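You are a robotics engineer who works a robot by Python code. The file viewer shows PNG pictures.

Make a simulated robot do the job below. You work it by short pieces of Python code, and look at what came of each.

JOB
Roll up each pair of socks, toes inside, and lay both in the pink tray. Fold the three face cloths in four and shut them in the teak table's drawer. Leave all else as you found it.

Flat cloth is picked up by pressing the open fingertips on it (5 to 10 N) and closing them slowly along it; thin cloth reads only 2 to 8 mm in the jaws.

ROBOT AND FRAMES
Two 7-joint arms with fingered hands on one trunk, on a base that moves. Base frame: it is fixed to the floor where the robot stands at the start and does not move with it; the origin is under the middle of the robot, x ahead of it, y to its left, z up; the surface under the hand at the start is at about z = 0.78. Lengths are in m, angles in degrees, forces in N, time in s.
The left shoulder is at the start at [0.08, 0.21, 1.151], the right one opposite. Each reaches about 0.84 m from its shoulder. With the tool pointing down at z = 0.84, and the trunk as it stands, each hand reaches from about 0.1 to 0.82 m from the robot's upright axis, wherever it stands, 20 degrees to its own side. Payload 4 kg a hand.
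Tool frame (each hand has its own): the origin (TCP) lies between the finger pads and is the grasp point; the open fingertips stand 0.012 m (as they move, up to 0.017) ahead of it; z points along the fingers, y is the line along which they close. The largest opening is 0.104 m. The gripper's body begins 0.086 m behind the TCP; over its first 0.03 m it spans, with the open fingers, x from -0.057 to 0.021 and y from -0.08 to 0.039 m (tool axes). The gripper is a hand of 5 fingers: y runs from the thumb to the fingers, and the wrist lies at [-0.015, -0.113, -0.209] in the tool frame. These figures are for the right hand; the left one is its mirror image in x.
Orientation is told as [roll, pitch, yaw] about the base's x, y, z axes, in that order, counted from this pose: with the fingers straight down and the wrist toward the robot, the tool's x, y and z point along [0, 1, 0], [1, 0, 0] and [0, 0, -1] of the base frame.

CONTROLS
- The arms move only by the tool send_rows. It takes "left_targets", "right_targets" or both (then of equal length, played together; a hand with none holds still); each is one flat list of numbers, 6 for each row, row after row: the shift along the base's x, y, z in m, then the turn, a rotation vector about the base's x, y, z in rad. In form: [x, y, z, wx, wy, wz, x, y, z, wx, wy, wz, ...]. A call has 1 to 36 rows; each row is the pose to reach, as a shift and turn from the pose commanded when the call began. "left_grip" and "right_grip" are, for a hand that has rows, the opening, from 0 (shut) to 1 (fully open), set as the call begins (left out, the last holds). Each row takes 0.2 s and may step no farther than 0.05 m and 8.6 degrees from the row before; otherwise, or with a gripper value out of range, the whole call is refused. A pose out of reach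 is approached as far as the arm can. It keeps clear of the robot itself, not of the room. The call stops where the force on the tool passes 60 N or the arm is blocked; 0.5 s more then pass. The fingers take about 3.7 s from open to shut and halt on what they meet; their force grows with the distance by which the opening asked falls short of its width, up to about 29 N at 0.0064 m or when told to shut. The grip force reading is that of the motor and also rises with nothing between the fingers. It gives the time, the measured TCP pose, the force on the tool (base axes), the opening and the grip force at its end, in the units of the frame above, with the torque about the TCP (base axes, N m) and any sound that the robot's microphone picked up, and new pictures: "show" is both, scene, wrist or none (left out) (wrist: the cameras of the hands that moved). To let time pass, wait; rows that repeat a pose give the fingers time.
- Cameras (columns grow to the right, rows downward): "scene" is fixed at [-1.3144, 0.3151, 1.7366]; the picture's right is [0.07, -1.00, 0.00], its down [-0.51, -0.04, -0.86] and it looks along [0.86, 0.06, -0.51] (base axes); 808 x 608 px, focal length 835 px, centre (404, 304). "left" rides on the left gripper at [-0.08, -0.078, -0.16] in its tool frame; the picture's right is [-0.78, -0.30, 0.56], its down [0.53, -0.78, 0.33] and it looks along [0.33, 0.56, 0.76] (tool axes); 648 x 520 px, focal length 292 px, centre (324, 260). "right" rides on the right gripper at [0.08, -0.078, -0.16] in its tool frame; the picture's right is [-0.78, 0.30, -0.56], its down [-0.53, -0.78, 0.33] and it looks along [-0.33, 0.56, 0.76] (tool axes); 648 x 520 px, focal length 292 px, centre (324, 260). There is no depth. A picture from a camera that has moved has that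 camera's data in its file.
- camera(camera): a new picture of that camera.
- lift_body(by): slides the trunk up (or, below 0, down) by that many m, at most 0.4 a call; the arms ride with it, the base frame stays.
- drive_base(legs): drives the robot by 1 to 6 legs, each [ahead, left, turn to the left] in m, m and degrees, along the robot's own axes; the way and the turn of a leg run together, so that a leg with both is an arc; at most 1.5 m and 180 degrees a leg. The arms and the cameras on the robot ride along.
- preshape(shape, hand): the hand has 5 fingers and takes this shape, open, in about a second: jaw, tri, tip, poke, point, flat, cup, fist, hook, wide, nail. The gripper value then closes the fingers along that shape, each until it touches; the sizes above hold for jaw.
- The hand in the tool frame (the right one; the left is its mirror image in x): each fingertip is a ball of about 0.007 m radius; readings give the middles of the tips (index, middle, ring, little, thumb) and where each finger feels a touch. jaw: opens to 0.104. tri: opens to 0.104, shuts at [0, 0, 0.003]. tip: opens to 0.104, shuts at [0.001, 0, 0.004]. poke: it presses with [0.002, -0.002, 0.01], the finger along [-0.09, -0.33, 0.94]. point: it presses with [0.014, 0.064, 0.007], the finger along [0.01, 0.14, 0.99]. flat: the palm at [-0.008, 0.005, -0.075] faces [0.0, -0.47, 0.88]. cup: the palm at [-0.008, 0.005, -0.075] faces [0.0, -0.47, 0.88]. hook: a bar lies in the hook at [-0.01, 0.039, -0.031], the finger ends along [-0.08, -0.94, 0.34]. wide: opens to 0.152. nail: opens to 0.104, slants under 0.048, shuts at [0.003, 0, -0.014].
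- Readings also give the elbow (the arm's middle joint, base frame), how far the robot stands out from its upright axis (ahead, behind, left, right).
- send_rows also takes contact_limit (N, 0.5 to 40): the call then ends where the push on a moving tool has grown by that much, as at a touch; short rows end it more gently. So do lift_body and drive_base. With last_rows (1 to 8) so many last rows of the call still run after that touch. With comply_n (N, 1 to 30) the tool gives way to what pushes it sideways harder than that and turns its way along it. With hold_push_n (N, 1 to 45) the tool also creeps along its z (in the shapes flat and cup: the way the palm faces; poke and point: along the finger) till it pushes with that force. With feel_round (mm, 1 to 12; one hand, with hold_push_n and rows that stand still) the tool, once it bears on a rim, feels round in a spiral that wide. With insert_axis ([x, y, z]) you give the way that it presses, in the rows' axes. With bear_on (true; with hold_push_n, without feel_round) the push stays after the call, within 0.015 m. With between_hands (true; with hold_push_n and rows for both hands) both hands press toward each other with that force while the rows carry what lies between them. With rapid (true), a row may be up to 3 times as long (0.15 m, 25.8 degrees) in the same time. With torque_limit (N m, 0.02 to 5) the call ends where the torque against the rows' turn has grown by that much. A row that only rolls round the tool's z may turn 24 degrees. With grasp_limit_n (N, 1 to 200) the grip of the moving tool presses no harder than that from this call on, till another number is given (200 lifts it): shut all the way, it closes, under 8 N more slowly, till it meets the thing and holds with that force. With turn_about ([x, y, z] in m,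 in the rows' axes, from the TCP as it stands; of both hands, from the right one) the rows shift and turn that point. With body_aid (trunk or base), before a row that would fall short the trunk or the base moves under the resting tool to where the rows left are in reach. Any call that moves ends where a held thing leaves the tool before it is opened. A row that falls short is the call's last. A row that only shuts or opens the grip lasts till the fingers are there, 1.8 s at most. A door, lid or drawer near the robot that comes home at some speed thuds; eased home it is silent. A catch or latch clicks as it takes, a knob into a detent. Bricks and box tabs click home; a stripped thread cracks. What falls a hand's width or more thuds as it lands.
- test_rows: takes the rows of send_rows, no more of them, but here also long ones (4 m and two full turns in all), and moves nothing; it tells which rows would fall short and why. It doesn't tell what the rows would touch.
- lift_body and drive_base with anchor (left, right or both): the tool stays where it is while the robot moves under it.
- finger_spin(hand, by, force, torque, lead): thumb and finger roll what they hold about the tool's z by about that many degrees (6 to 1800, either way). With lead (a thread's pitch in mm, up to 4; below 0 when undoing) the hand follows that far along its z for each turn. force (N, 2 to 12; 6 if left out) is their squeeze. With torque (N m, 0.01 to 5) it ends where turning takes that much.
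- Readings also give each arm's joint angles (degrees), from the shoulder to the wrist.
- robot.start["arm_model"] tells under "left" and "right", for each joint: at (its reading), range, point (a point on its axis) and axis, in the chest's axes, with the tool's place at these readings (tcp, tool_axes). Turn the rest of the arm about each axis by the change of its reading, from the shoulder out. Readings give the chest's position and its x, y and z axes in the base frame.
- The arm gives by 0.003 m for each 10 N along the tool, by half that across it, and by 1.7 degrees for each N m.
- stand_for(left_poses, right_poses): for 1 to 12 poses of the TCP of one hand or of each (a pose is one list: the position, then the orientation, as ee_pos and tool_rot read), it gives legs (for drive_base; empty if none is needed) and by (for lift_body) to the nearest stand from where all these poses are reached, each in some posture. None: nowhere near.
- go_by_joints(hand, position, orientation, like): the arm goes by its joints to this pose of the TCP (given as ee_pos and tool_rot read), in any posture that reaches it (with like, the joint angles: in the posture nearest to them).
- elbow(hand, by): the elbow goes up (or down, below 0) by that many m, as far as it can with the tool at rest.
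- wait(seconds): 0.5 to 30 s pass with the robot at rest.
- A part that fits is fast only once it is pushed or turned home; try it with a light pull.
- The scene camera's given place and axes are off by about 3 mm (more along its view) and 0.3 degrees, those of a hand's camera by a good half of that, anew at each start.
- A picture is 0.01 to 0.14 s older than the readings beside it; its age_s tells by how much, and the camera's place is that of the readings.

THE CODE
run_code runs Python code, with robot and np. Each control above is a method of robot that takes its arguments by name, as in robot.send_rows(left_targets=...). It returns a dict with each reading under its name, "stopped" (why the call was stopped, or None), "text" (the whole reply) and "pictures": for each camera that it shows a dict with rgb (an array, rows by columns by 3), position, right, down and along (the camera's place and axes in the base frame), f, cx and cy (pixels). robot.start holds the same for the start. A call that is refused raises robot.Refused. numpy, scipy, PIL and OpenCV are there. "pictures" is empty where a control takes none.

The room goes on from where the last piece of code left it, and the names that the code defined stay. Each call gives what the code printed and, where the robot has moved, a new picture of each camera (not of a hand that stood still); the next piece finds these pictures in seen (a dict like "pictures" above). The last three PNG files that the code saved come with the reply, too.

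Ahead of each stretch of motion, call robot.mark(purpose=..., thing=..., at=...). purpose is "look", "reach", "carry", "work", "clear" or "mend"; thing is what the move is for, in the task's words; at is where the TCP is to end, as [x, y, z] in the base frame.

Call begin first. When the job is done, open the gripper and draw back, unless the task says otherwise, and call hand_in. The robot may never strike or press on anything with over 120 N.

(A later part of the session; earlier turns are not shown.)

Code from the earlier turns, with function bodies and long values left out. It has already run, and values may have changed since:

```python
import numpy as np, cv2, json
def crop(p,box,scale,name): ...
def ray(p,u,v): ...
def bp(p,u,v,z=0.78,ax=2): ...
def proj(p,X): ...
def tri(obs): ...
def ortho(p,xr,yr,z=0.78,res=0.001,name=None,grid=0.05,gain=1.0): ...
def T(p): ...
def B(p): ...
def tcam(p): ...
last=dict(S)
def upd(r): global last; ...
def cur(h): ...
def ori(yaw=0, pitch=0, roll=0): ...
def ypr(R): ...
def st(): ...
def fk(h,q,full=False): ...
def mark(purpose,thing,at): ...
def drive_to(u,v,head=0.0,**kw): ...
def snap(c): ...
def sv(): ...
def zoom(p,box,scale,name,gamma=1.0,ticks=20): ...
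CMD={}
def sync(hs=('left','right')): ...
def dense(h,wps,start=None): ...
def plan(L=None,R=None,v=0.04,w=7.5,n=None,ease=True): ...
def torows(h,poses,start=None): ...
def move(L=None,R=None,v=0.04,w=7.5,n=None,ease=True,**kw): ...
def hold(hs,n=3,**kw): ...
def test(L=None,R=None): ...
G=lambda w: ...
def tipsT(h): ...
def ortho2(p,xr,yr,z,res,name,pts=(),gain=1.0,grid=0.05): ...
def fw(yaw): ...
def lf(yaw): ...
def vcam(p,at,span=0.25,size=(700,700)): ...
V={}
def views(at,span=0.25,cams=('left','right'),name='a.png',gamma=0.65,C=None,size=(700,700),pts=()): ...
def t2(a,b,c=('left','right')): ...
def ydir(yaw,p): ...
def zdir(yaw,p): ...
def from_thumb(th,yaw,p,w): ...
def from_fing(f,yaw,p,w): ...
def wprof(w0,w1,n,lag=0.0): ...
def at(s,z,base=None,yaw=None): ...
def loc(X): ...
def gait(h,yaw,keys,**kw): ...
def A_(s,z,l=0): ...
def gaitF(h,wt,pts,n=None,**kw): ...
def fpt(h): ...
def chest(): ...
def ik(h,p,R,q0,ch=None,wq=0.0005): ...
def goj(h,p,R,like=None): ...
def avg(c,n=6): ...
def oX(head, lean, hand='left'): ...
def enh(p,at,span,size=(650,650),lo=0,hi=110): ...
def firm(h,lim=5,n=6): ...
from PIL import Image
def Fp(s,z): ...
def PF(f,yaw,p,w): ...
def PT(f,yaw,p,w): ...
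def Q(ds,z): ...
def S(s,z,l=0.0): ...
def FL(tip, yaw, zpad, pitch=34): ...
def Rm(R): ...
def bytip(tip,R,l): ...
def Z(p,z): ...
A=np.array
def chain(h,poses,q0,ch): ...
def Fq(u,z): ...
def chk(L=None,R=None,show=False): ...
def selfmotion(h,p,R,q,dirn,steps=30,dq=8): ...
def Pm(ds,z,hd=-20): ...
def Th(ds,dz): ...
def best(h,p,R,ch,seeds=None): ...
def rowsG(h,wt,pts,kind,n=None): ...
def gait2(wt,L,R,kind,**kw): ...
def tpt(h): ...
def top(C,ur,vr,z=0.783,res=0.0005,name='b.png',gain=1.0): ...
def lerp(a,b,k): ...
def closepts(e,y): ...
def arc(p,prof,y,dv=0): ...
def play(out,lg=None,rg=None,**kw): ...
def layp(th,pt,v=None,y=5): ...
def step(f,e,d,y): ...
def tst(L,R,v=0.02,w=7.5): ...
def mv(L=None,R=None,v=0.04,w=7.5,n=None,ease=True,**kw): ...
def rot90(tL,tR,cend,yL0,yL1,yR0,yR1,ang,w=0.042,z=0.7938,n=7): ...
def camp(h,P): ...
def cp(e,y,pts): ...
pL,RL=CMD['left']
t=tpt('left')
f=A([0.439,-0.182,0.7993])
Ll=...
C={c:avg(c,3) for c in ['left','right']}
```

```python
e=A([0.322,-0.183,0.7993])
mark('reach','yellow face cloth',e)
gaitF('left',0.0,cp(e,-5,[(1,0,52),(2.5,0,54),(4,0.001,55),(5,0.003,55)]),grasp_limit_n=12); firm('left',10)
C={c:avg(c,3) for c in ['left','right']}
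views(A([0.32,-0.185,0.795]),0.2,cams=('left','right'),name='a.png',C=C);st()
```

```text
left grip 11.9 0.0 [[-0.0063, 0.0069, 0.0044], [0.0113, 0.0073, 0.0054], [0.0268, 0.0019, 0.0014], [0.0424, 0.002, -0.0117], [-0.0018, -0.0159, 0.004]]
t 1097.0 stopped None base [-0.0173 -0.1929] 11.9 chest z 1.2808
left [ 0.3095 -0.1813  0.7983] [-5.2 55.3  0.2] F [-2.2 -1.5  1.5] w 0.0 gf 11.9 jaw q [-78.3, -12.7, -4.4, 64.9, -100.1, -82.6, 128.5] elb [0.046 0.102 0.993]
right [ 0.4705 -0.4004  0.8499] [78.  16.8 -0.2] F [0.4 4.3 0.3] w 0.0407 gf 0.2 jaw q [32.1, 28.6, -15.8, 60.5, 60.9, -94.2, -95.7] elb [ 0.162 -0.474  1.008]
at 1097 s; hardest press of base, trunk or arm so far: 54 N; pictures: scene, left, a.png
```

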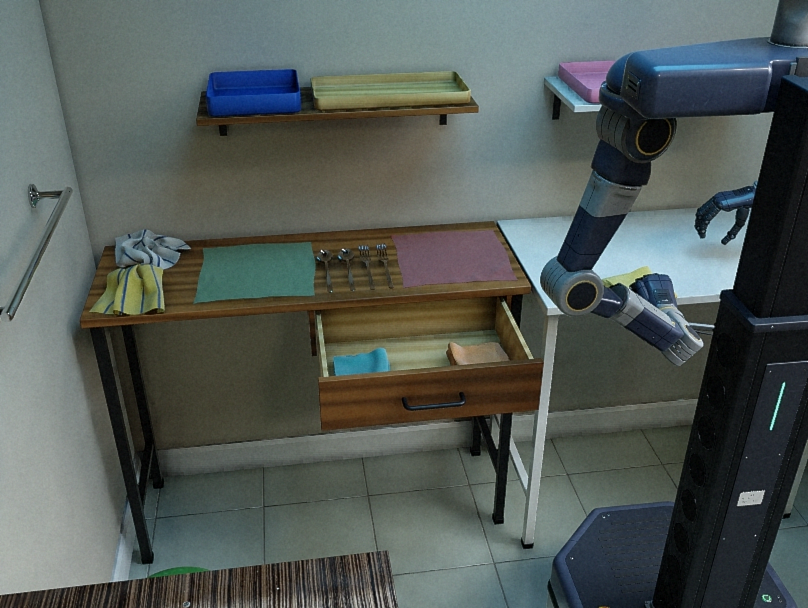

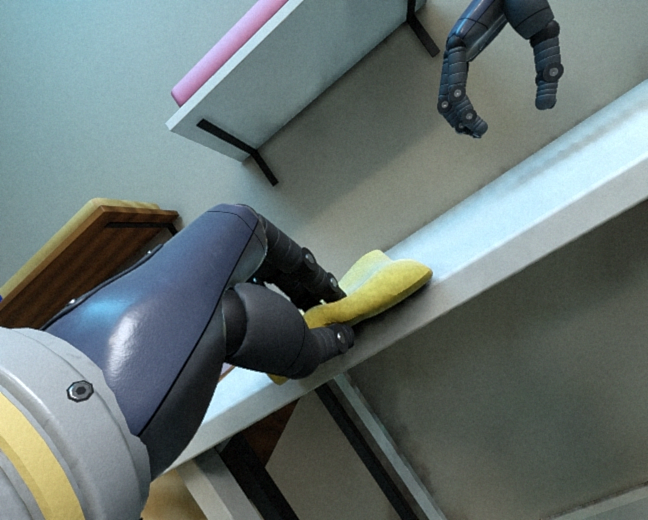

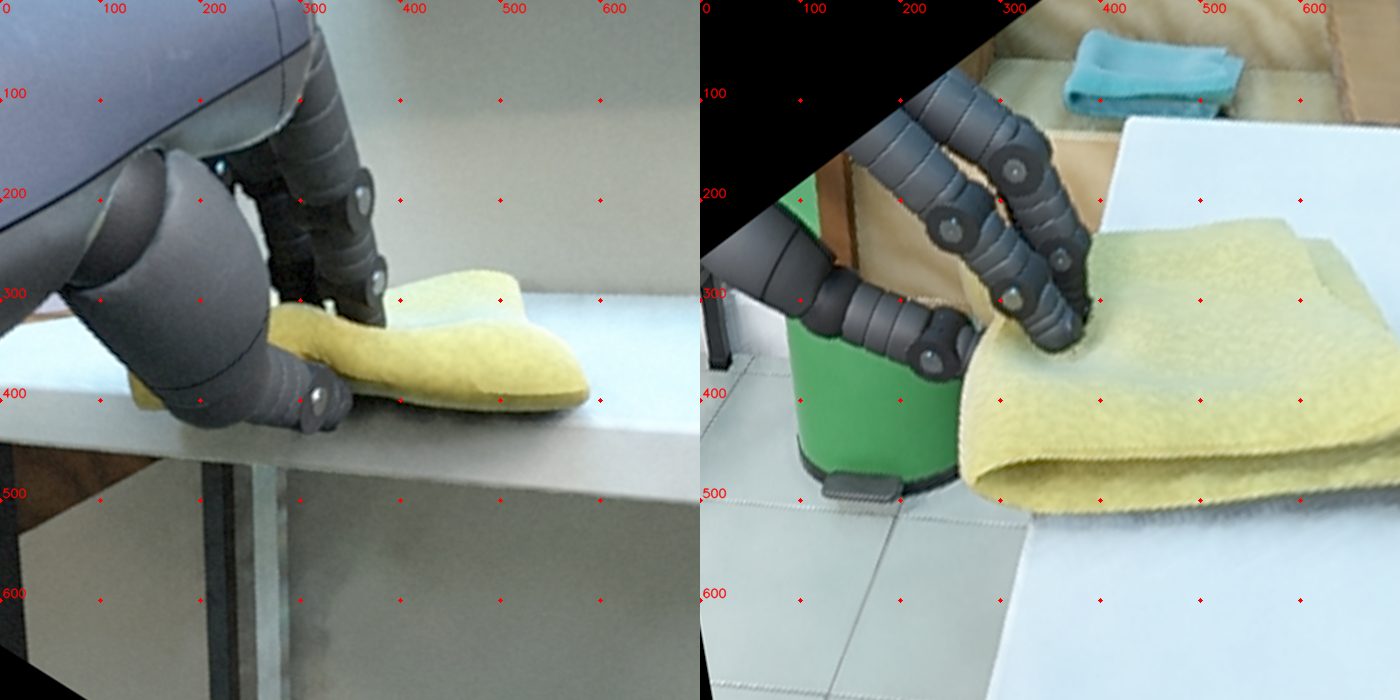

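```python
Image.fromarray(cv2.resize(C['right']['rgb'][:200,:260],None,fx=4,fy=4,interpolation=cv2.INTER_CUBIC)).save('a.png')
print(bp(C['right'],37,45,0.0),bp(C['right'],95,122,0.0))
for bu,bv in [(-0.14,0.07),(-0.14,0.16),(-0.14,0.0)]:
    ch=(A([bu,bv,1.281]),np.eye(3));q=A([-45,-44,16,119,-76,-24,94.]);print('--',bu,bv)
    VD=0.338
    for pp,RR in [(A([0.32,VD,0.865]),ori(-10,38)),(A([0.378,VD,0.785]),ori(-12,40)),layp(40,32,y=-12),layp(68,16,y=-12),(A([0.270,VD,0.667]),ori(-12,3)),(A([0.247,VD,0.674]),ori(-12,-11))]:
        q,e1,a1,pts=ik('left',pp,RR,q,ch);print(q.round(0),round(e1,3),pts[3].round(2))
```

```text
[-0.3485  1.076   0.    ] [-0.0147  0.7866  0.    ]
-- -0.14 0.07
[-43. -29.  45.  94. -67.  14.  84.] 0.0 [-0.19  0.37  1.02]
[-34.  -2.  59.  66. -77.  38.  66.] 0.0 [-0.09  0.28  0.98]
[-30. -14.  44.  70. -69.  29.  67.] 0.0 [-0.14  0.31  0.99]
[ -31.  -14.   43.   73. -108.   26.  103.] 0.0 [-0.14  0.31  0.99]
[ -28.   -7.   45.   68. -138.   34.  123.] 0.0 [-0.11  0.29  0.99]
[ -28.   -3.   45.   73. -161.   49.  142.] 0.0 [-0.1   0.28  0.98]
-- -0.14 0.16
[-50. -28.  31.  98. -84.  -7. 101.] 0.0 [-0.17  0.48  1.03]
[-100.  -32.   54.   70. -106.  -28.  146.] 0.0 [-0.05  0.54  1.03]
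[-88. -33.  40.  74. -98. -27. 137.] 0.0 [-0.08  0.55  1.04]
[-103.  -40.   39.   76.  -55.  -28.  111.] 0.0 [-0.03  0.57  1.06]
[-107.  -36.   48.   72.  -19.  -24.   75.] 0.0 [-0.02  0.55  1.05]
[-107.  -33.   57.   75.   14.  -38.   38.] 0.0 [-0.03  0.54  1.04]
-- -0.14 0.0
[-52. -32.  61.  87. -59.  23.  81.] 0.0 [-0.18  0.33  1.03]
[-83. -21.  91.  58. -44.  34.  57.] 0.0 [-0.09  0.31  1.  ]
[-64. -25.  68.  63. -46.  30.  59.] 0.0 [-0.14  0.32  1.01]
[-76. -38.  56.  66. -43.  11.  75.] 0.0 [-0.12  0.39  1.05]
[-99. -48.  46.  62. -29.  -1.  88.] 0.0 [-0.04  0.44  1.09]
[-107.  -56.   44.   67.   47.  -15.   25.] 0.0 [0.   0.46 1.12]
at 1097 s; hardest press of base, trunk or arm so far: 54 N; pictures: a.png
```

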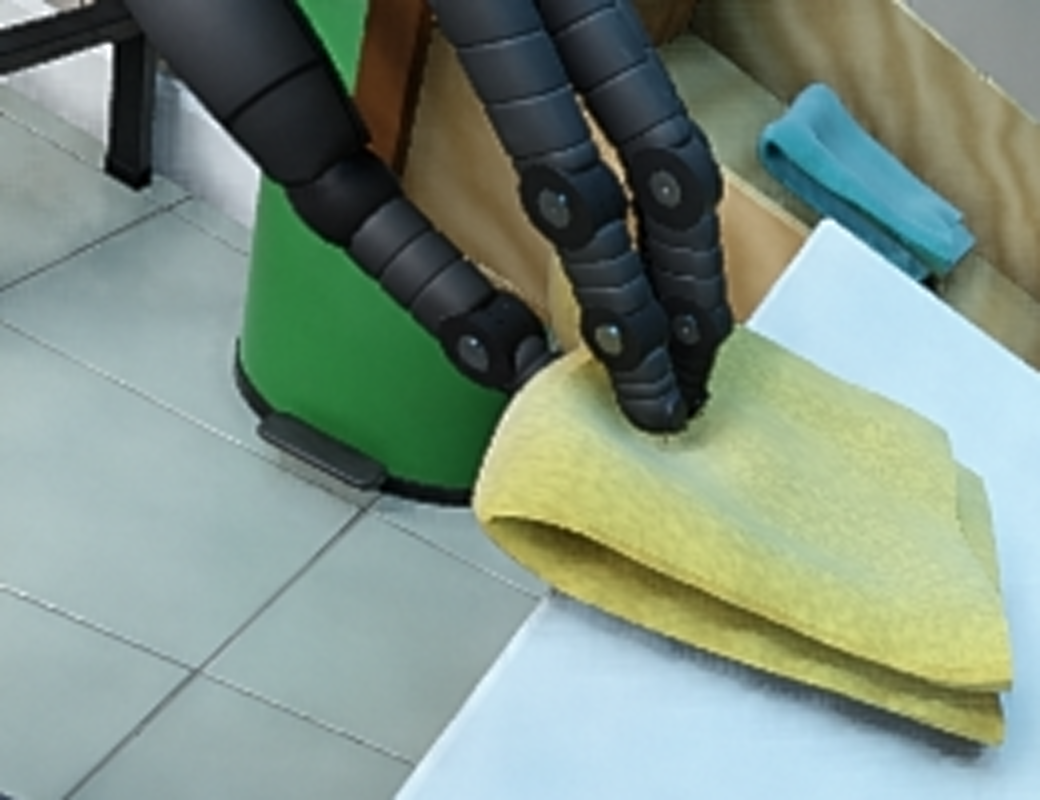

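```python
p,R=CMD['left'];pr,Rr_=CMD['right']
Ll=[(p+A([0.0,0,0.025]),ori(-5,54)),(p+A([0.015,0.005,0.075]),ori(-6,50)),(A([0.355,-0.13,0.925]),ori(-8,44)),(A([0.39,-0.03,0.94]),ori(-11,40))]
Rr=[(pr+A([0,0,0.004]),Rr_),(A([0.47,-0.39,0.865]),ori(74,15)),(A([0.47,-0.36,0.88]),ori(68,12)),(A([0.47,-0.31,0.89]),ori(60,10))]
mark('carry','yellow face cloth',A([0.27,0.338,0.667]))
mv(L=Ll,R=Rr,v=0.025)
st();print(last['left_fingertips'])
C={c:avg(c,3) for c in ['left','right']}
```

```text
t 1101.0 stopped None base [-0.0173 -0.1929] 11.9 chest z 1.2818
left [ 0.39   -0.0299  0.9393] [-10.9  40.4  -0.1] F [-1.3 -2.2  0.1] w 0.0 gf 12.1 jaw q [-74.3, -50.5, 27.4, 117.0, -71.9, -37.2, 104.6] elb [-0.012  0.25   1.105]
right [ 0.4705 -0.3098  0.8902] [60.2 10.  -0.1] F [-0.8  0.8  0. ] w 0.0407 gf 0.1 jaw q [22.2, 17.0, -19.4, 87.1, 47.1, -80.1, -61.7] elb [ 0.121 -0.434  0.989]
[[-0.0051, 0.008, 0.0044], [0.0113, 0.0073, 0.0054], [0.0283, -0.0001, -0.0004], [0.0424, 0.002, -0.0117], [-0.0012, -0.0144, 0.0038]]
at 1103 s; hardest press of base, trunk or arm so far: 54 N; pictures: scene, right, left
```

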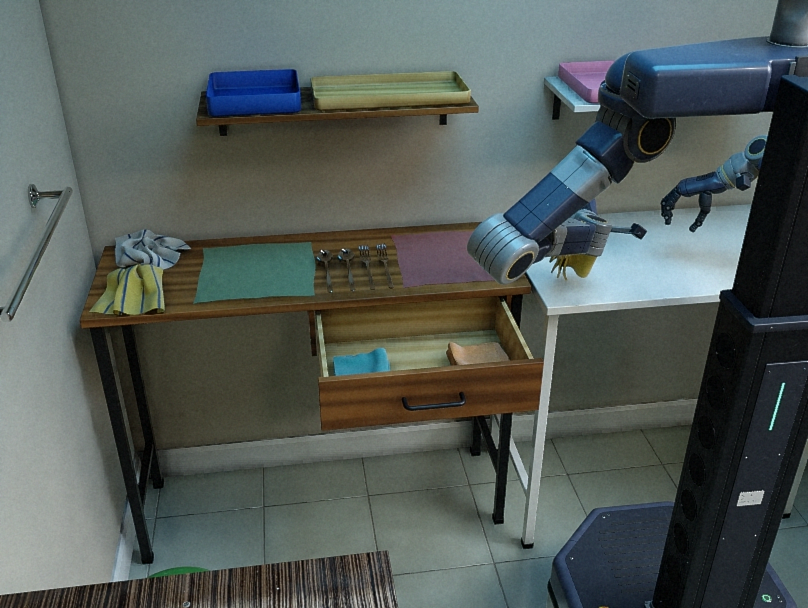

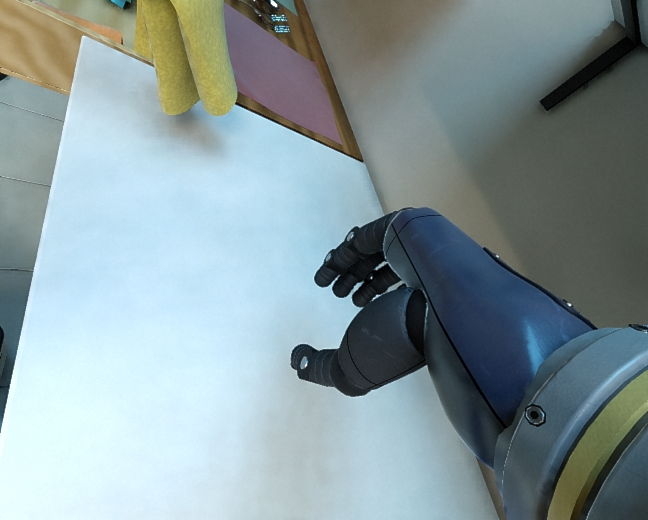

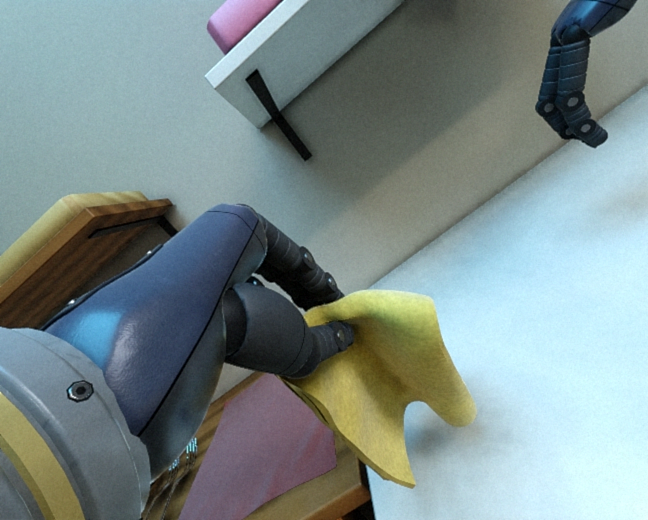

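```python
r=drive_to(-0.135,0.075);sync();print(r['stopped'])
st()
C={c:avg(c,3) for c in ['scene','left','right']}
top({'left':C['left'],'right':C['right'],'scene':C['scene']},(0.16,0.47),(0.10,0.56),z=0.65,res=0.001)
views(A([0.27,0.24,0.85]),0.3,cams=('left','right'),name='a.png',C=C)
```

```text
None
t 1105.3 stopped None base [-0.1383  0.075 ] 12.1 chest z 1.2818
left [0.2727 0.241  0.9387] [-10.8  39.9  -0.3] F [-0.3 -1.3  1. ] w 0.0 gf 12.4 jaw q [-74.4, -50.7, 27.7, 117.1, -70.8, -36.9, 104.1] elb [-0.128  0.521  1.106]
right [ 0.3533 -0.04    0.8901] [60.2 10.  -0.1] F [1.3 2.5 1.1] w 0.0407 gf 0.1 jaw q [22.2, 17.0, -19.4, 87.1, 47.1, -80.1, -61.8] elb [ 0.004 -0.165  0.989]
at 1107 s; hardest press of base, trunk or arm so far: 54 N; pictures: scene, right, left, b.png, a.png
```

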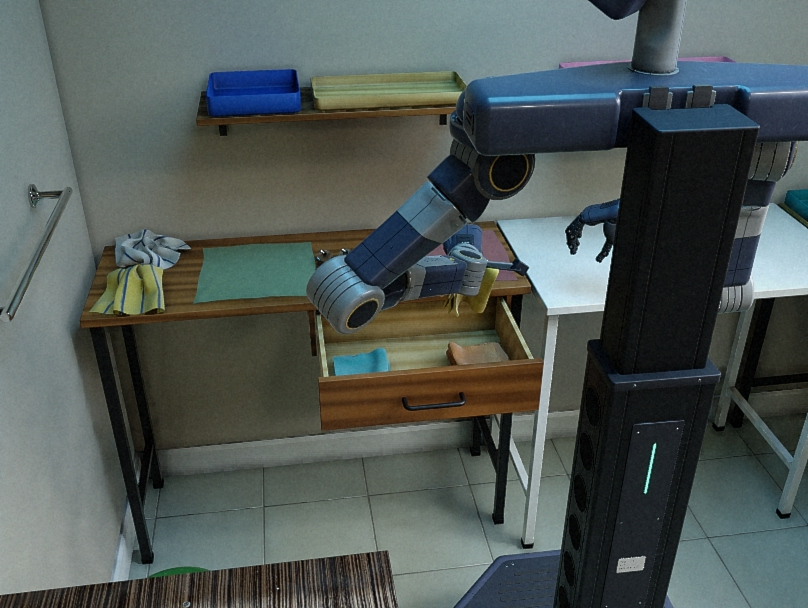

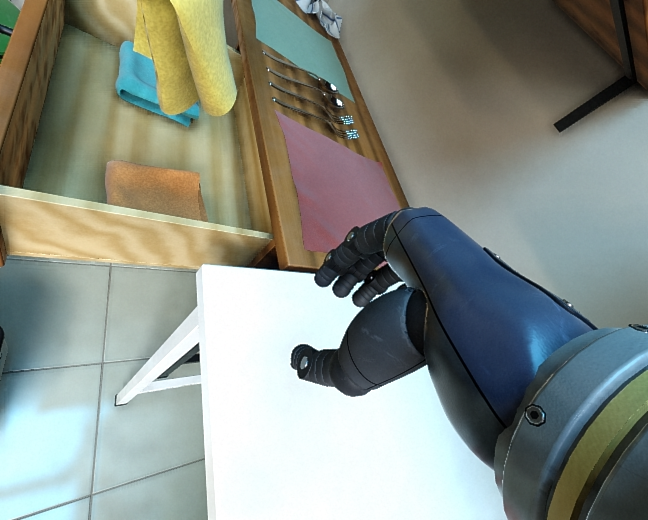

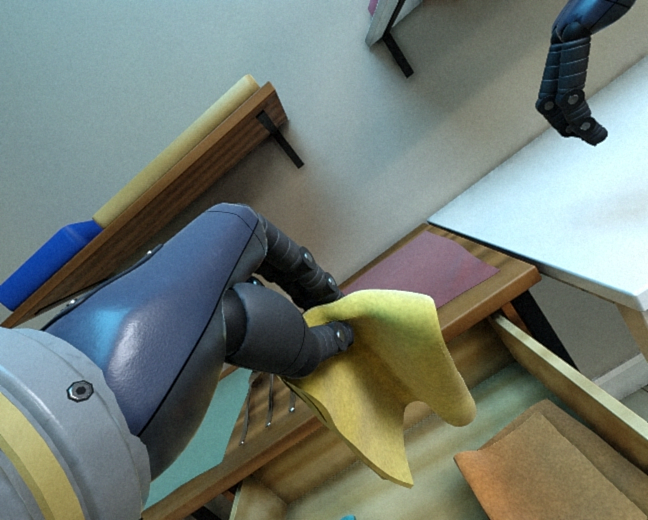

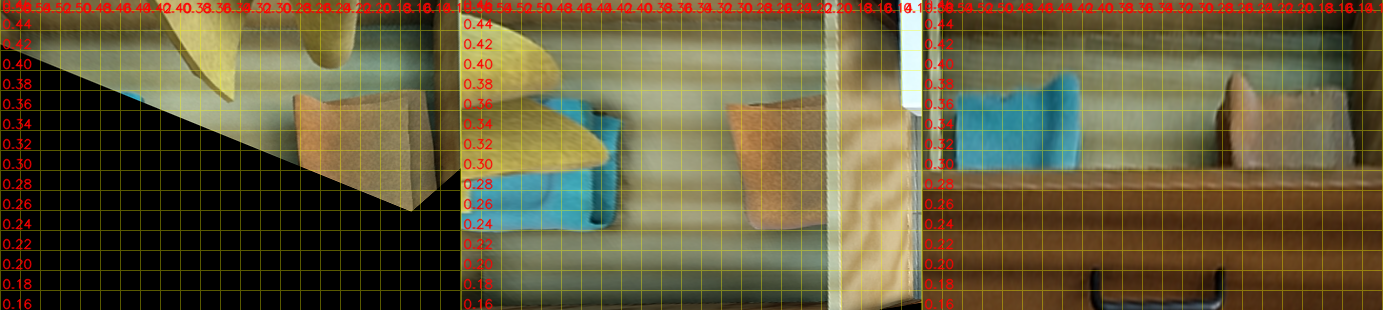

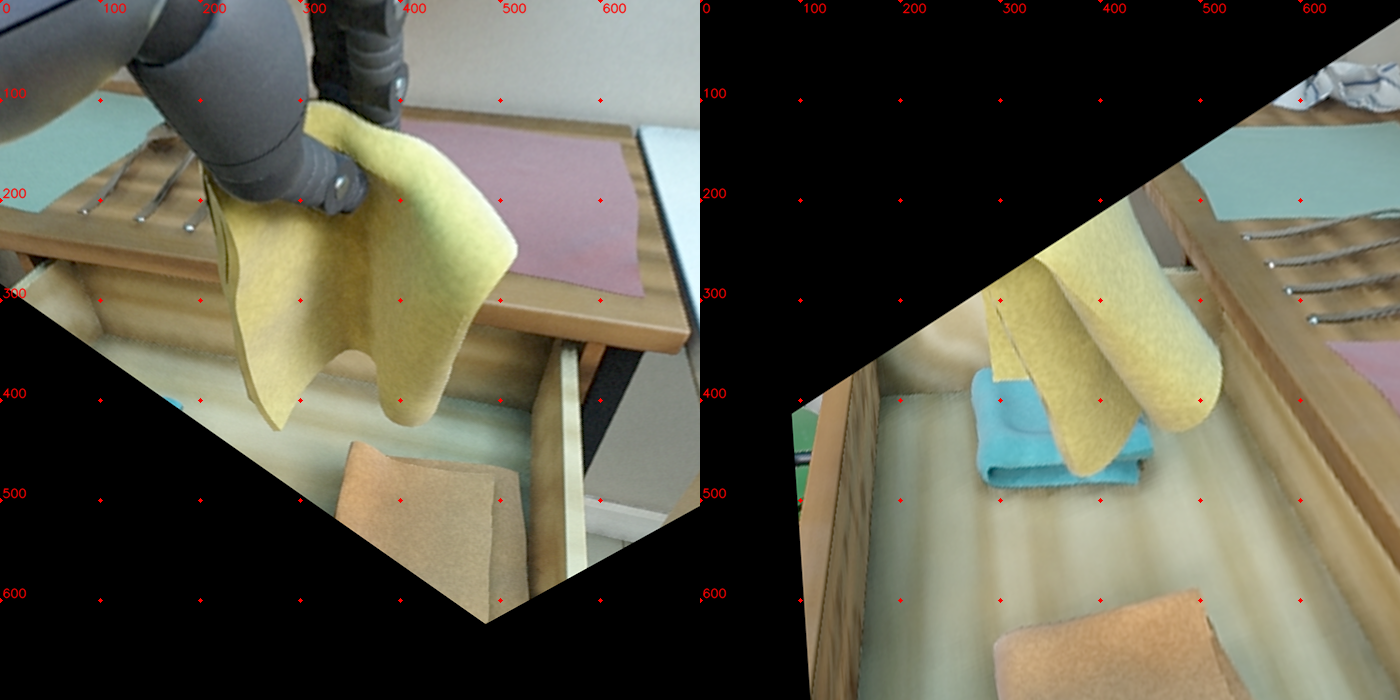

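```python
a=t2((277,430),(292,379));b=t2((412,422),(385,470));print(a-cur('left')[0],b-cur('left')[0])
VD=0.336;yy=-12
pre=[(A([0.295,0.295,0.915]),ori(-11,39)),(A([0.32,0.33,0.865]),ori(yy,38)),(A([0.345,VD,0.82]),ori(yy,38)),(A([0.378,VD,0.79]),ori(yy,40))]
lay1=[layp(4,40,y=yy),layp(20,38,y=yy),layp(40,32,y=yy),layp(52,26,y=yy)]
lay2=[layp(68,16,y=yy),(A([0.273,VD,0.68]),ori(yy,8)),(A([0.270,VD,0.667]),ori(yy,3))]
tst(pre+lay1+lay2+[(A([0.247,VD+0.005,0.674]),ori(yy,-11)),(A([0.25,VD,0.72]),ori(yy,-10)),(A([0.25,VD,0.79]),ori(yy,0))],None,v=0.03)
```

```text
[0.2447 0.2667 0.8201] err 0.0016
[0.2801 0.2119 0.8039] err 0.0027
[-0.028   0.0258 -0.1186] [ 0.0074 -0.029  -0.1348]
26 every row is in reach
at 1107 s; hardest press of base, trunk or arm so far: 54 N; pictures: scene
```

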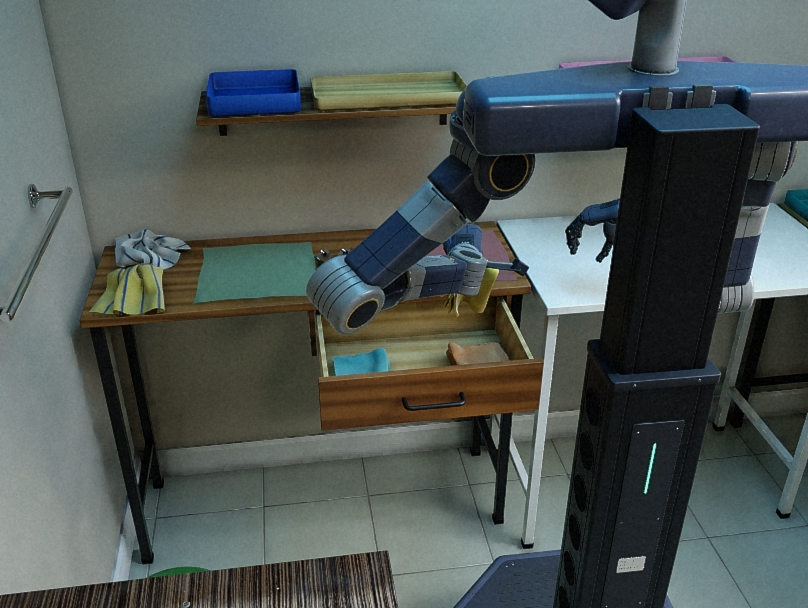

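```python
pre=[(A([0.295,0.295,0.915]),ori(-12,40)),(A([0.32,0.33,0.865]),ori(-15,41)),(A([0.35,VD,0.82]),ori(-19,42)),(A([0.383,VD,0.788]),ori(-22,43))]
lay1=[(A([0.387,VD,0.774]),ori(-22,43)),(A([0.374,VD,0.758]),ori(-22,42)),(A([0.335,VD,0.751]),ori(-17,37)),(A([0.305,VD,0.738]),ori(-13,30))]
lay2=[(A([0.284,VD,0.712]),ori(yy,19)),(A([0.273,VD,0.685]),ori(yy,9)),(A([0.270,VD,0.667]),ori(yy,3))]
assert tst(pre+lay1+lay2+[(A([0.247,VD+0.005,0.674]),ori(yy,-11))],None,v=0.03)
mv(L=pre[:3],v=0.025)
mv(L=pre[3:]+lay1,v=0.013)
st()
C={c:avg(c,3) for c in ['scene','left','right']}
views(A([0.33,0.335,0.68]),0.3,cams=('left','right'),name='b.png',C=C)
```

```text
22 every row is in reach
left hand would fall short: row 4, 5, 6, 7, 8, 9, 10 (row 4: joint 1, 7 at its end (1 is at the shoulder); short by 0.007 m and 1.0 degrees; another posture of the arm reaches the last pose; with body_aid the robot looks for a place from which the rows are in reach)
left fingertips at the last pose, as now bent (base frame): [[0.235, 0.388, 0.738], [0.235, 0.404, 0.737], [0.226, 0.421, 0.738], [0.222, 0.435, 0.75], [0.216, 0.392, 0.728]]
Traceback (most recent call last):
  File "code363", line 6, in <module>
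    mv(L=pre[3:]+lay1,v=0.013)
    ~~^^^^^^^^^^^^^^^^^^^^^^^^
  File "code305", line 4, in mv
    if not t.startswith('every row'): print(t);raise RuntimeError('rows fall short')
                                               ^^^^^^^^^^^^^^^^^^^^^^^^^^^^^^^^^^^^^
RuntimeError: rows fall short
at 1110 s; hardest press of base, trunk or arm so far: 54 N; pictures: scene, left
```

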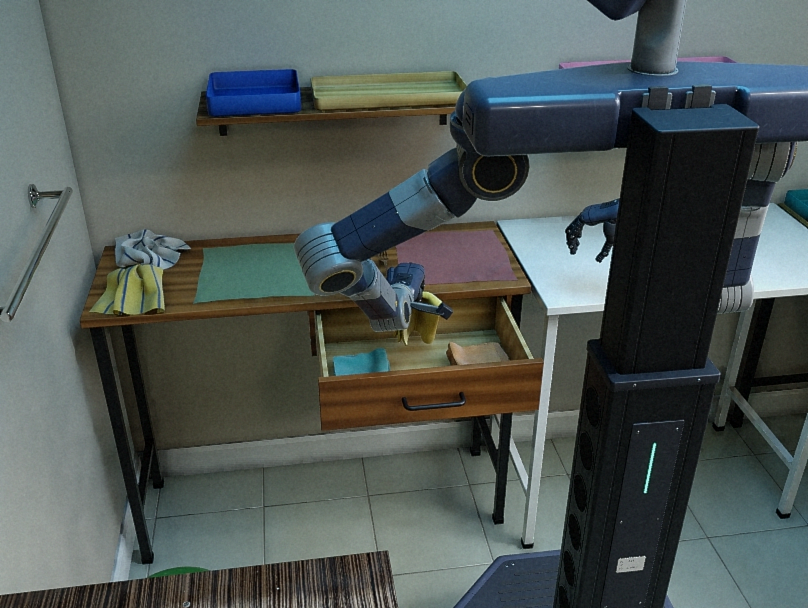

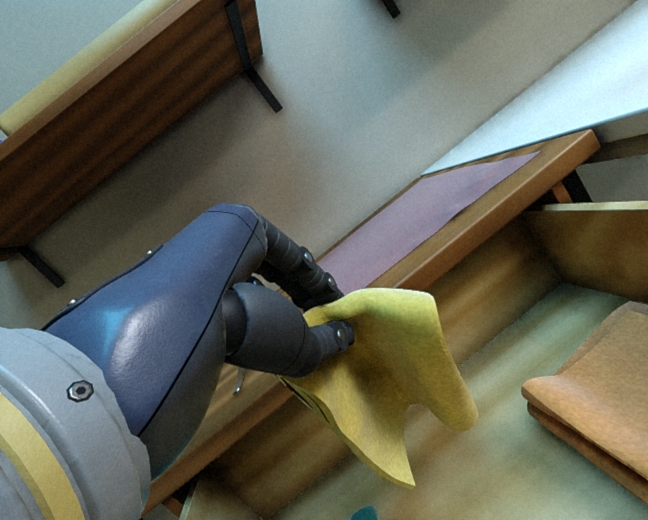

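```python
st()
p,R=CMD['left'];q=A(last['left_joint angles'])
for x in selfmotion('left',p,R,q,A([1,1,0,0,0,0,0.]),steps=24,dq=10)[::2]: print(x)
for nm,yws in [('y-12',[-14,-12,-12,-11,-11]),('y-5',[-12,-6,-4,-6,-10])]:
    L_=[(x[0],ori(y_,ypr(x[1])[1])) for x,y_ in zip(pre[3:]+lay1,yws)]
    print(nm);tst(L_+lay2+[(A([0.247,VD+0.005,0.674]),ori(yy,-11))],None,v=0.013)
```

```text
t 1109.5 stopped None base [-0.1383  0.075 ] 12.1 chest z 1.281
left [0.3498 0.3357 0.82  ] [-18.6  41.9  -0.1] F [-0.8 -0.8  1.3] w 0.0 gf 11.6 jaw q [-97.3, -53.6, 39.7, 76.1, -112.0, -38.2, 168.0] elb [-0.034  0.538  1.115]
right [ 0.3532 -0.0401  0.8902] [60.2 10.  -0.1] F [0.9 2.8 0.5] w 0.0407 gf 0.2 jaw q [22.3, 17.0, -19.4, 87.4, 47.1, -80.3, -61.7] elb [ 0.003 -0.164  0.989]
(array([ -94.,  -51.,   42.,   75., -119.,  -35.,  172.]), array([-0.048,  0.532,  1.105]))
(array([ -88.,  -47.,   47.,   75., -135.,  -30.,  179.]), array([-0.075,  0.515,  1.085]))
(array([ -83.,  -42.,   50.,   75., -150.,  -26.,  189.]), array([-0.095,  0.497,  1.068]))
(array([ -78.,  -39.,   53.,   75., -166.,  -25.,  199.]), array([-0.109,  0.478,  1.054]))
(array([ -74.,  -35.,   55.,   75., -181.,  -24.,  210.]), array([-0.12 ,  0.458,  1.042]))
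(array([ -69.,  -31.,   57.,   75., -197.,  -25.,  221.]), array([-0.128,  0.437,  1.03 ]))
(array([ -64.,  -27.,   59.,   75., -213.,  -27.,  231.]), array([-0.133,  0.412,  1.019]))
(array([ -57.,  -22.,   60.,   75., -228.,  -31.,  240.]), array([-0.135,  0.382,  1.007]))
(array([ -47.,  -17.,   59.,   75., -242.,  -36.,  247.]), array([-0.132,  0.348,  0.997]))
(array([ -34.,  -12.,   54.,   75., -252.,  -41.,  250.]), array([-0.123,  0.316,  0.99 ]))
(array([ -19.,   -9.,   44.,   75., -259.,  -45.,  252.]), array([-0.115,  0.295,  0.987]))
(array([  -4.,   -7.,   33.,   75., -262.,  -48.,  252.]), array([-0.108,  0.281,  0.985]))
y-12
25 every row is in reach
y-5
25 every row is in reach
at 1111 s; hardest press of base, trunk or arm so far: 54 N; pictures: scene
```

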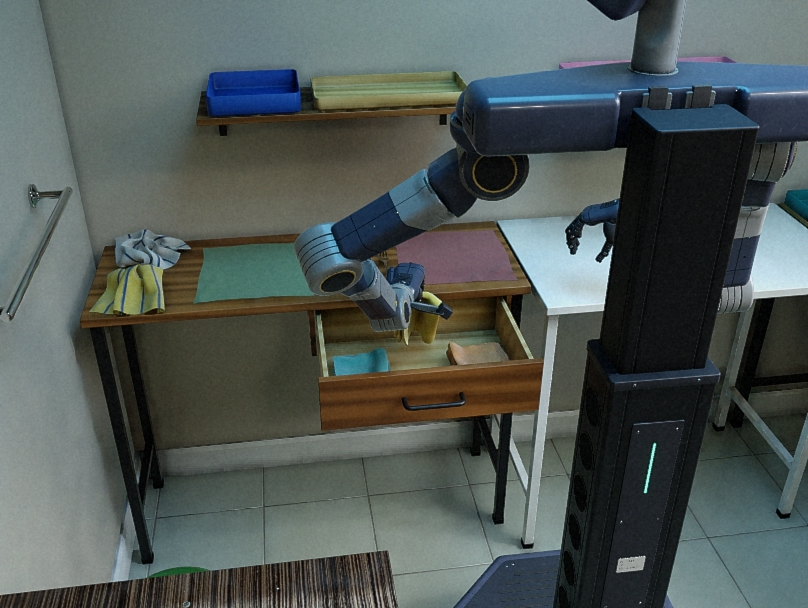

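```python
L_=[(x[0],ori(y_,ypr(x[1])[1])) for x,y_ in zip(pre[3:]+lay1,[-12,-10,-9,-9,-10])]
mv(L=L_,v=0.013)
st()
C={c:avg(c,3) for c in ['scene','left','right']}
views(A([0.33,0.335,0.68]),0.3,cams=('left','right'),name='b.png',C=C)
```

```text
t 1114.2 stopped None base [-0.1383  0.075 ] 12.1 chest z 1.2815
left [0.3048 0.3359 0.7381] [-10.1  30.1  -0.1] F [-1.  -2.2 -1.4] w 0.0 gf 11.7 jaw q [-88.0, -43.0, 37.0, 72.8, -102.5, -29.4, 151.8] elb [-0.073  0.505  1.073]
right [ 0.3534 -0.0402  0.8902] [60.2 10.  -0.1] F [0.9 2.5 0.7] w 0.0407 gf 0.1 jaw q [22.3, 17.0, -19.4, 87.2, 47.1, -80.2, -61.7] elb [ 0.003 -0.164  0.989]
at 1114 s; hardest press of base, trunk or arm so far: 54 N; pictures: scene, left, b.png
```

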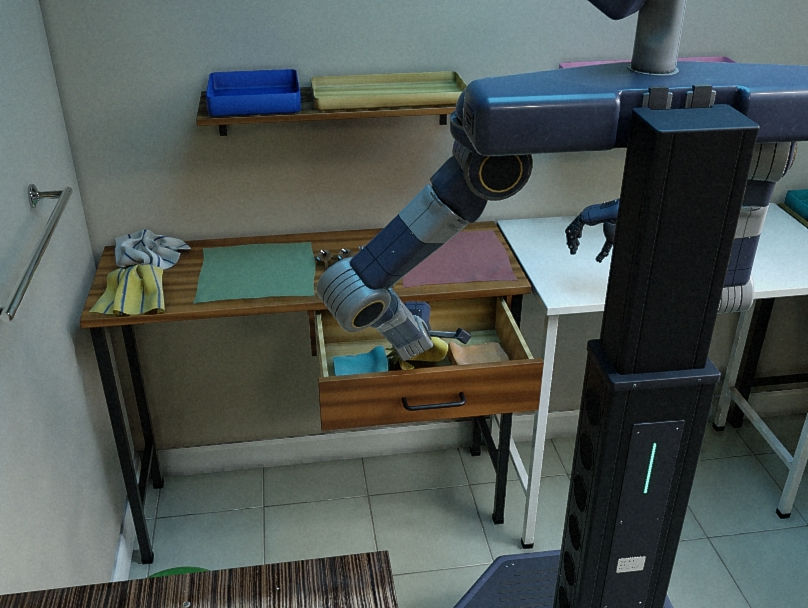

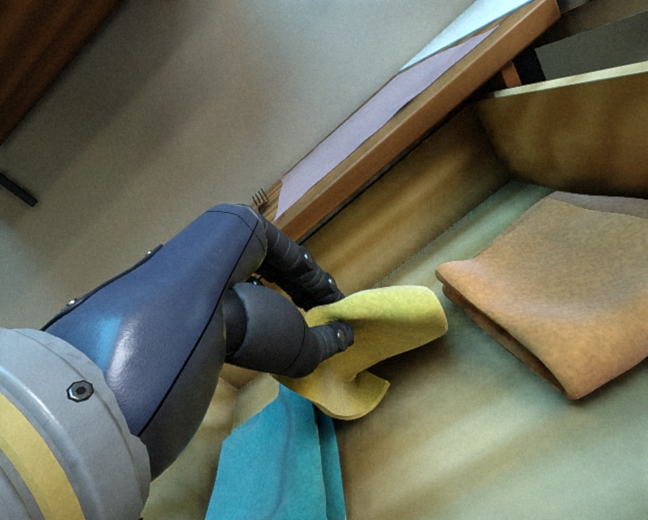

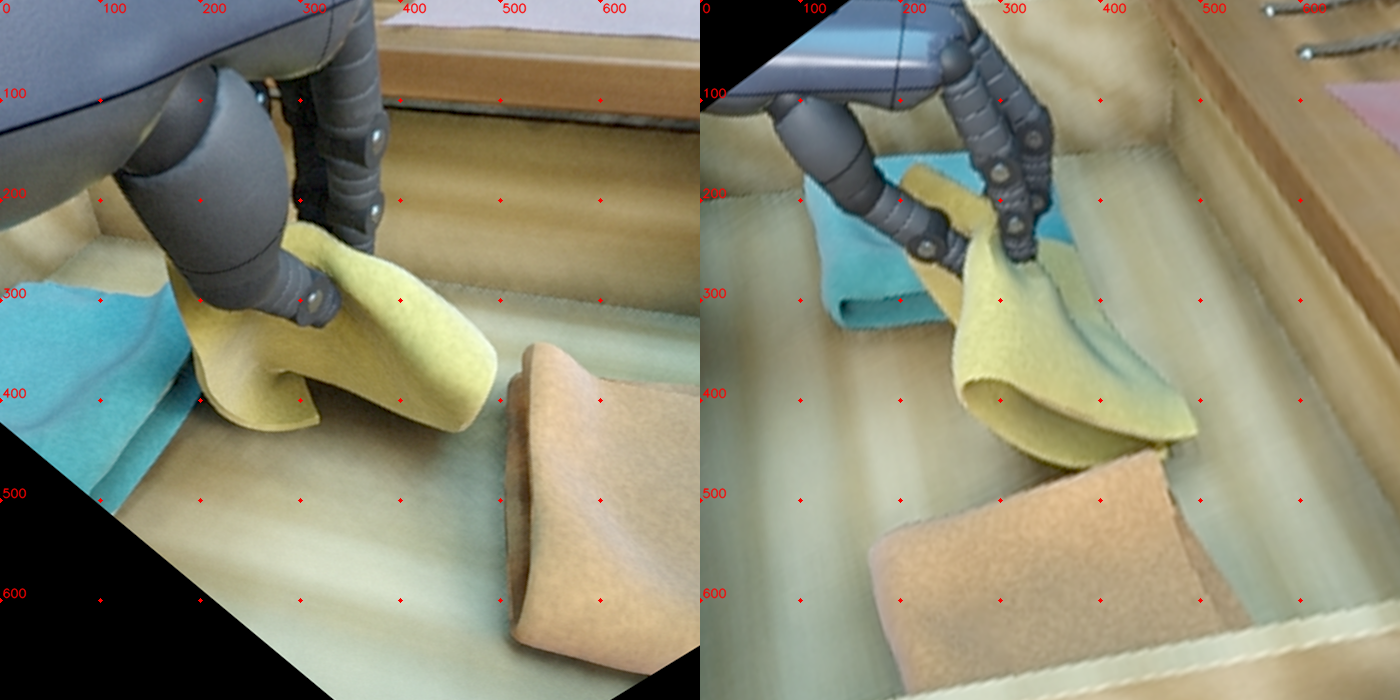

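```python
print(bp(V['left'],318,422,0.644),bp(V['left'],250,430,0.644))
L_=[(A([0.282,0.328,0.745]),ori(-10,22)),(A([0.256,0.320,0.742]),ori(-10,11))]
mv(L=L_,v=0.011)
st()
C={c:avg(c,3) for c in ['scene','left','right']}
views(A([0.30,0.335,0.68]),0.3,cams=('left','right'),name='b.png',C=C)
```

```text
[0.3181 0.3468 0.644 ] [0.3051 0.3748 0.644 ]
t 1116.2 stopped None base [-0.1383  0.075 ] 12.1 chest z 1.2816
left [0.2555 0.32   0.7424] [-10.   10.9   0.3] F [ 0.2 -2.4 -1.4] w 0.0 gf 12.2 jaw q [-89.7, -50.4, 35.6, 89.9, -37.2, -24.5, 93.0] elb [-0.067  0.531  1.103]
right [ 0.3532 -0.0403  0.8904] [60.2 10.  -0.1] F [-1.2  2.6 -0.1] w 0.0407 gf 0.2 jaw q [22.3, 17.0, -19.4, 87.3, 47.1, -80.2, -61.7] elb [ 0.003 -0.164  0.989]
at 1116 s; hardest press of base, trunk or arm so far: 54 N; pictures: scene, left, b.png
```

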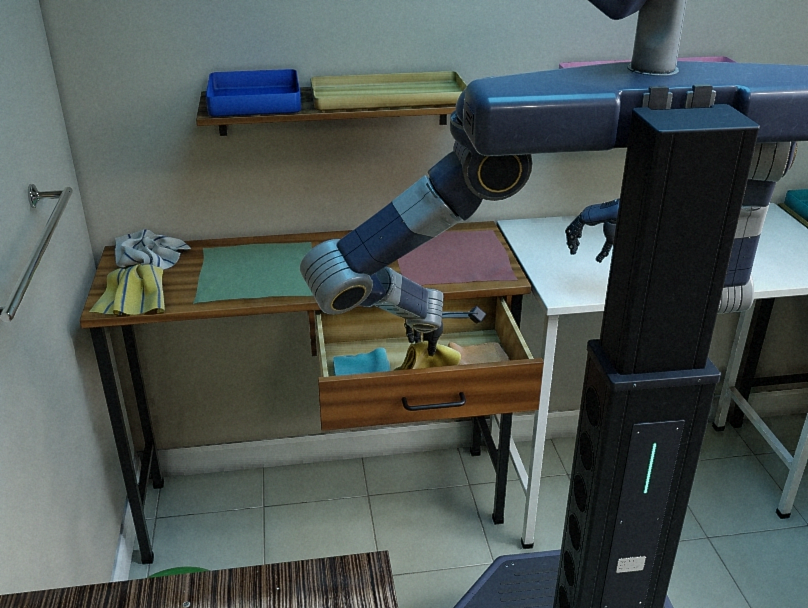

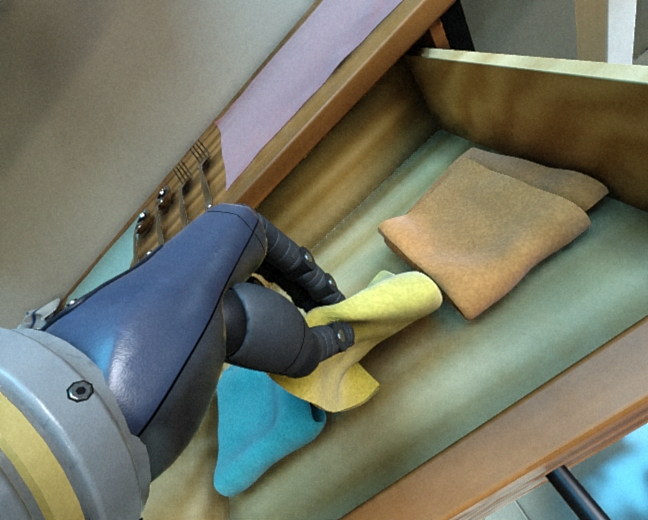

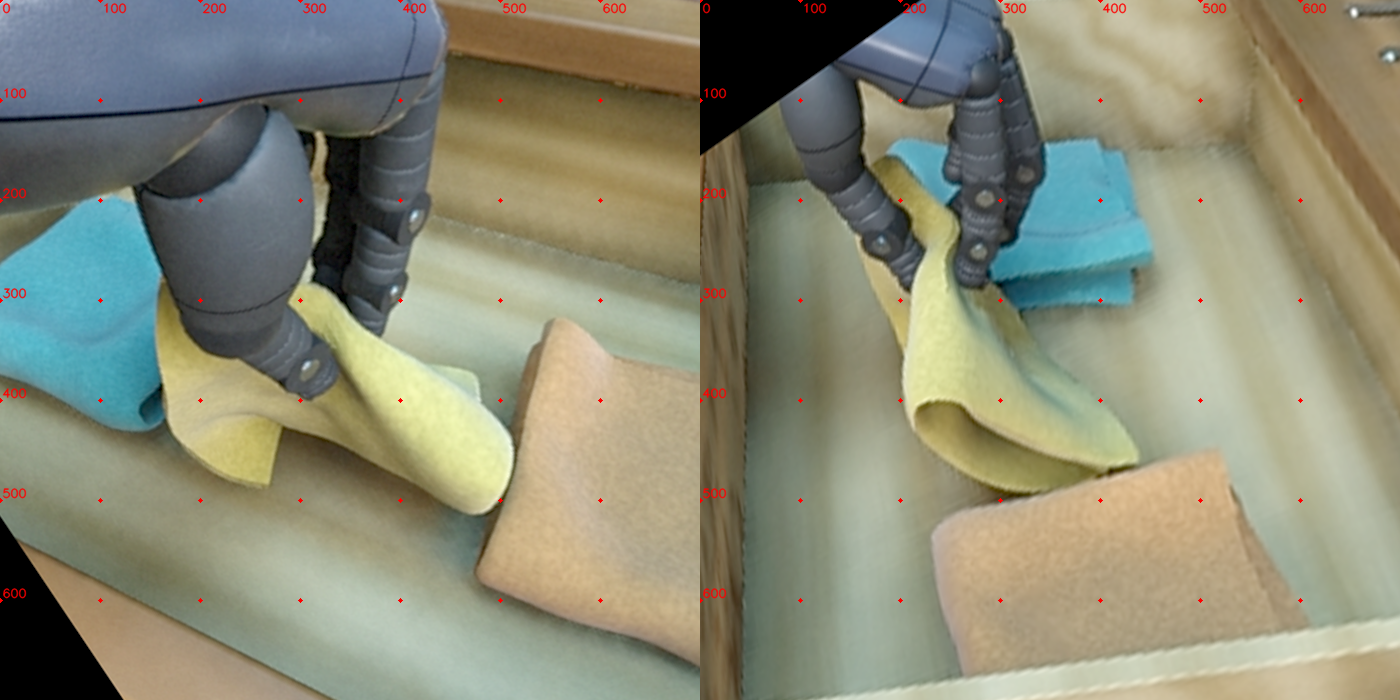

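```python
import inspect
st()
```

```text
t 1116.2 stopped None base [-0.1383  0.075 ] 12.1 chest z 1.2816
left [0.2555 0.32   0.7424] [-10.   10.9   0.3] F [ 0.2 -2.4 -1.4] w 0.0 gf 12.2 jaw q [-89.7, -50.4, 35.6, 89.9, -37.2, -24.5, 93.0] elb [-0.067  0.531  1.103]
right [ 0.3532 -0.0403  0.8904] [60.2 10.  -0.1] F [-1.2  2.6 -0.1] w 0.0407 gf 0.2 jaw q [22.3, 17.0, -19.4, 87.3, 47.1, -80.2, -61.7] elb [ 0.003 -0.164  0.989]
at 1116 s; hardest press of base, trunk or arm so far: 54 N; pictures: none, as the robot has not moved
```

```python
C={c:avg(c,6) for c in ['left','right','scene']}
views(A([0.28,0.33,0.67]),0.32,('left','right'),'a.png',C=C)
Image.fromarray(np.hstack([C['left']['rgb'],C['right']['rgb']])).save('b.png')
Image.fromarray(C['scene']['rgb']).save('c.png')
for c in C: print(c,C[c]['position'])
```

```text
left [0.1382 0.2589 0.8847]
right [ 0.2321 -0.0913  1.0336]
scene [-1.2161  0.59    1.7366]
at 1116 s; hardest press of base, trunk or arm so far: 54 N; pictures: a.png, b.png, c.png
```

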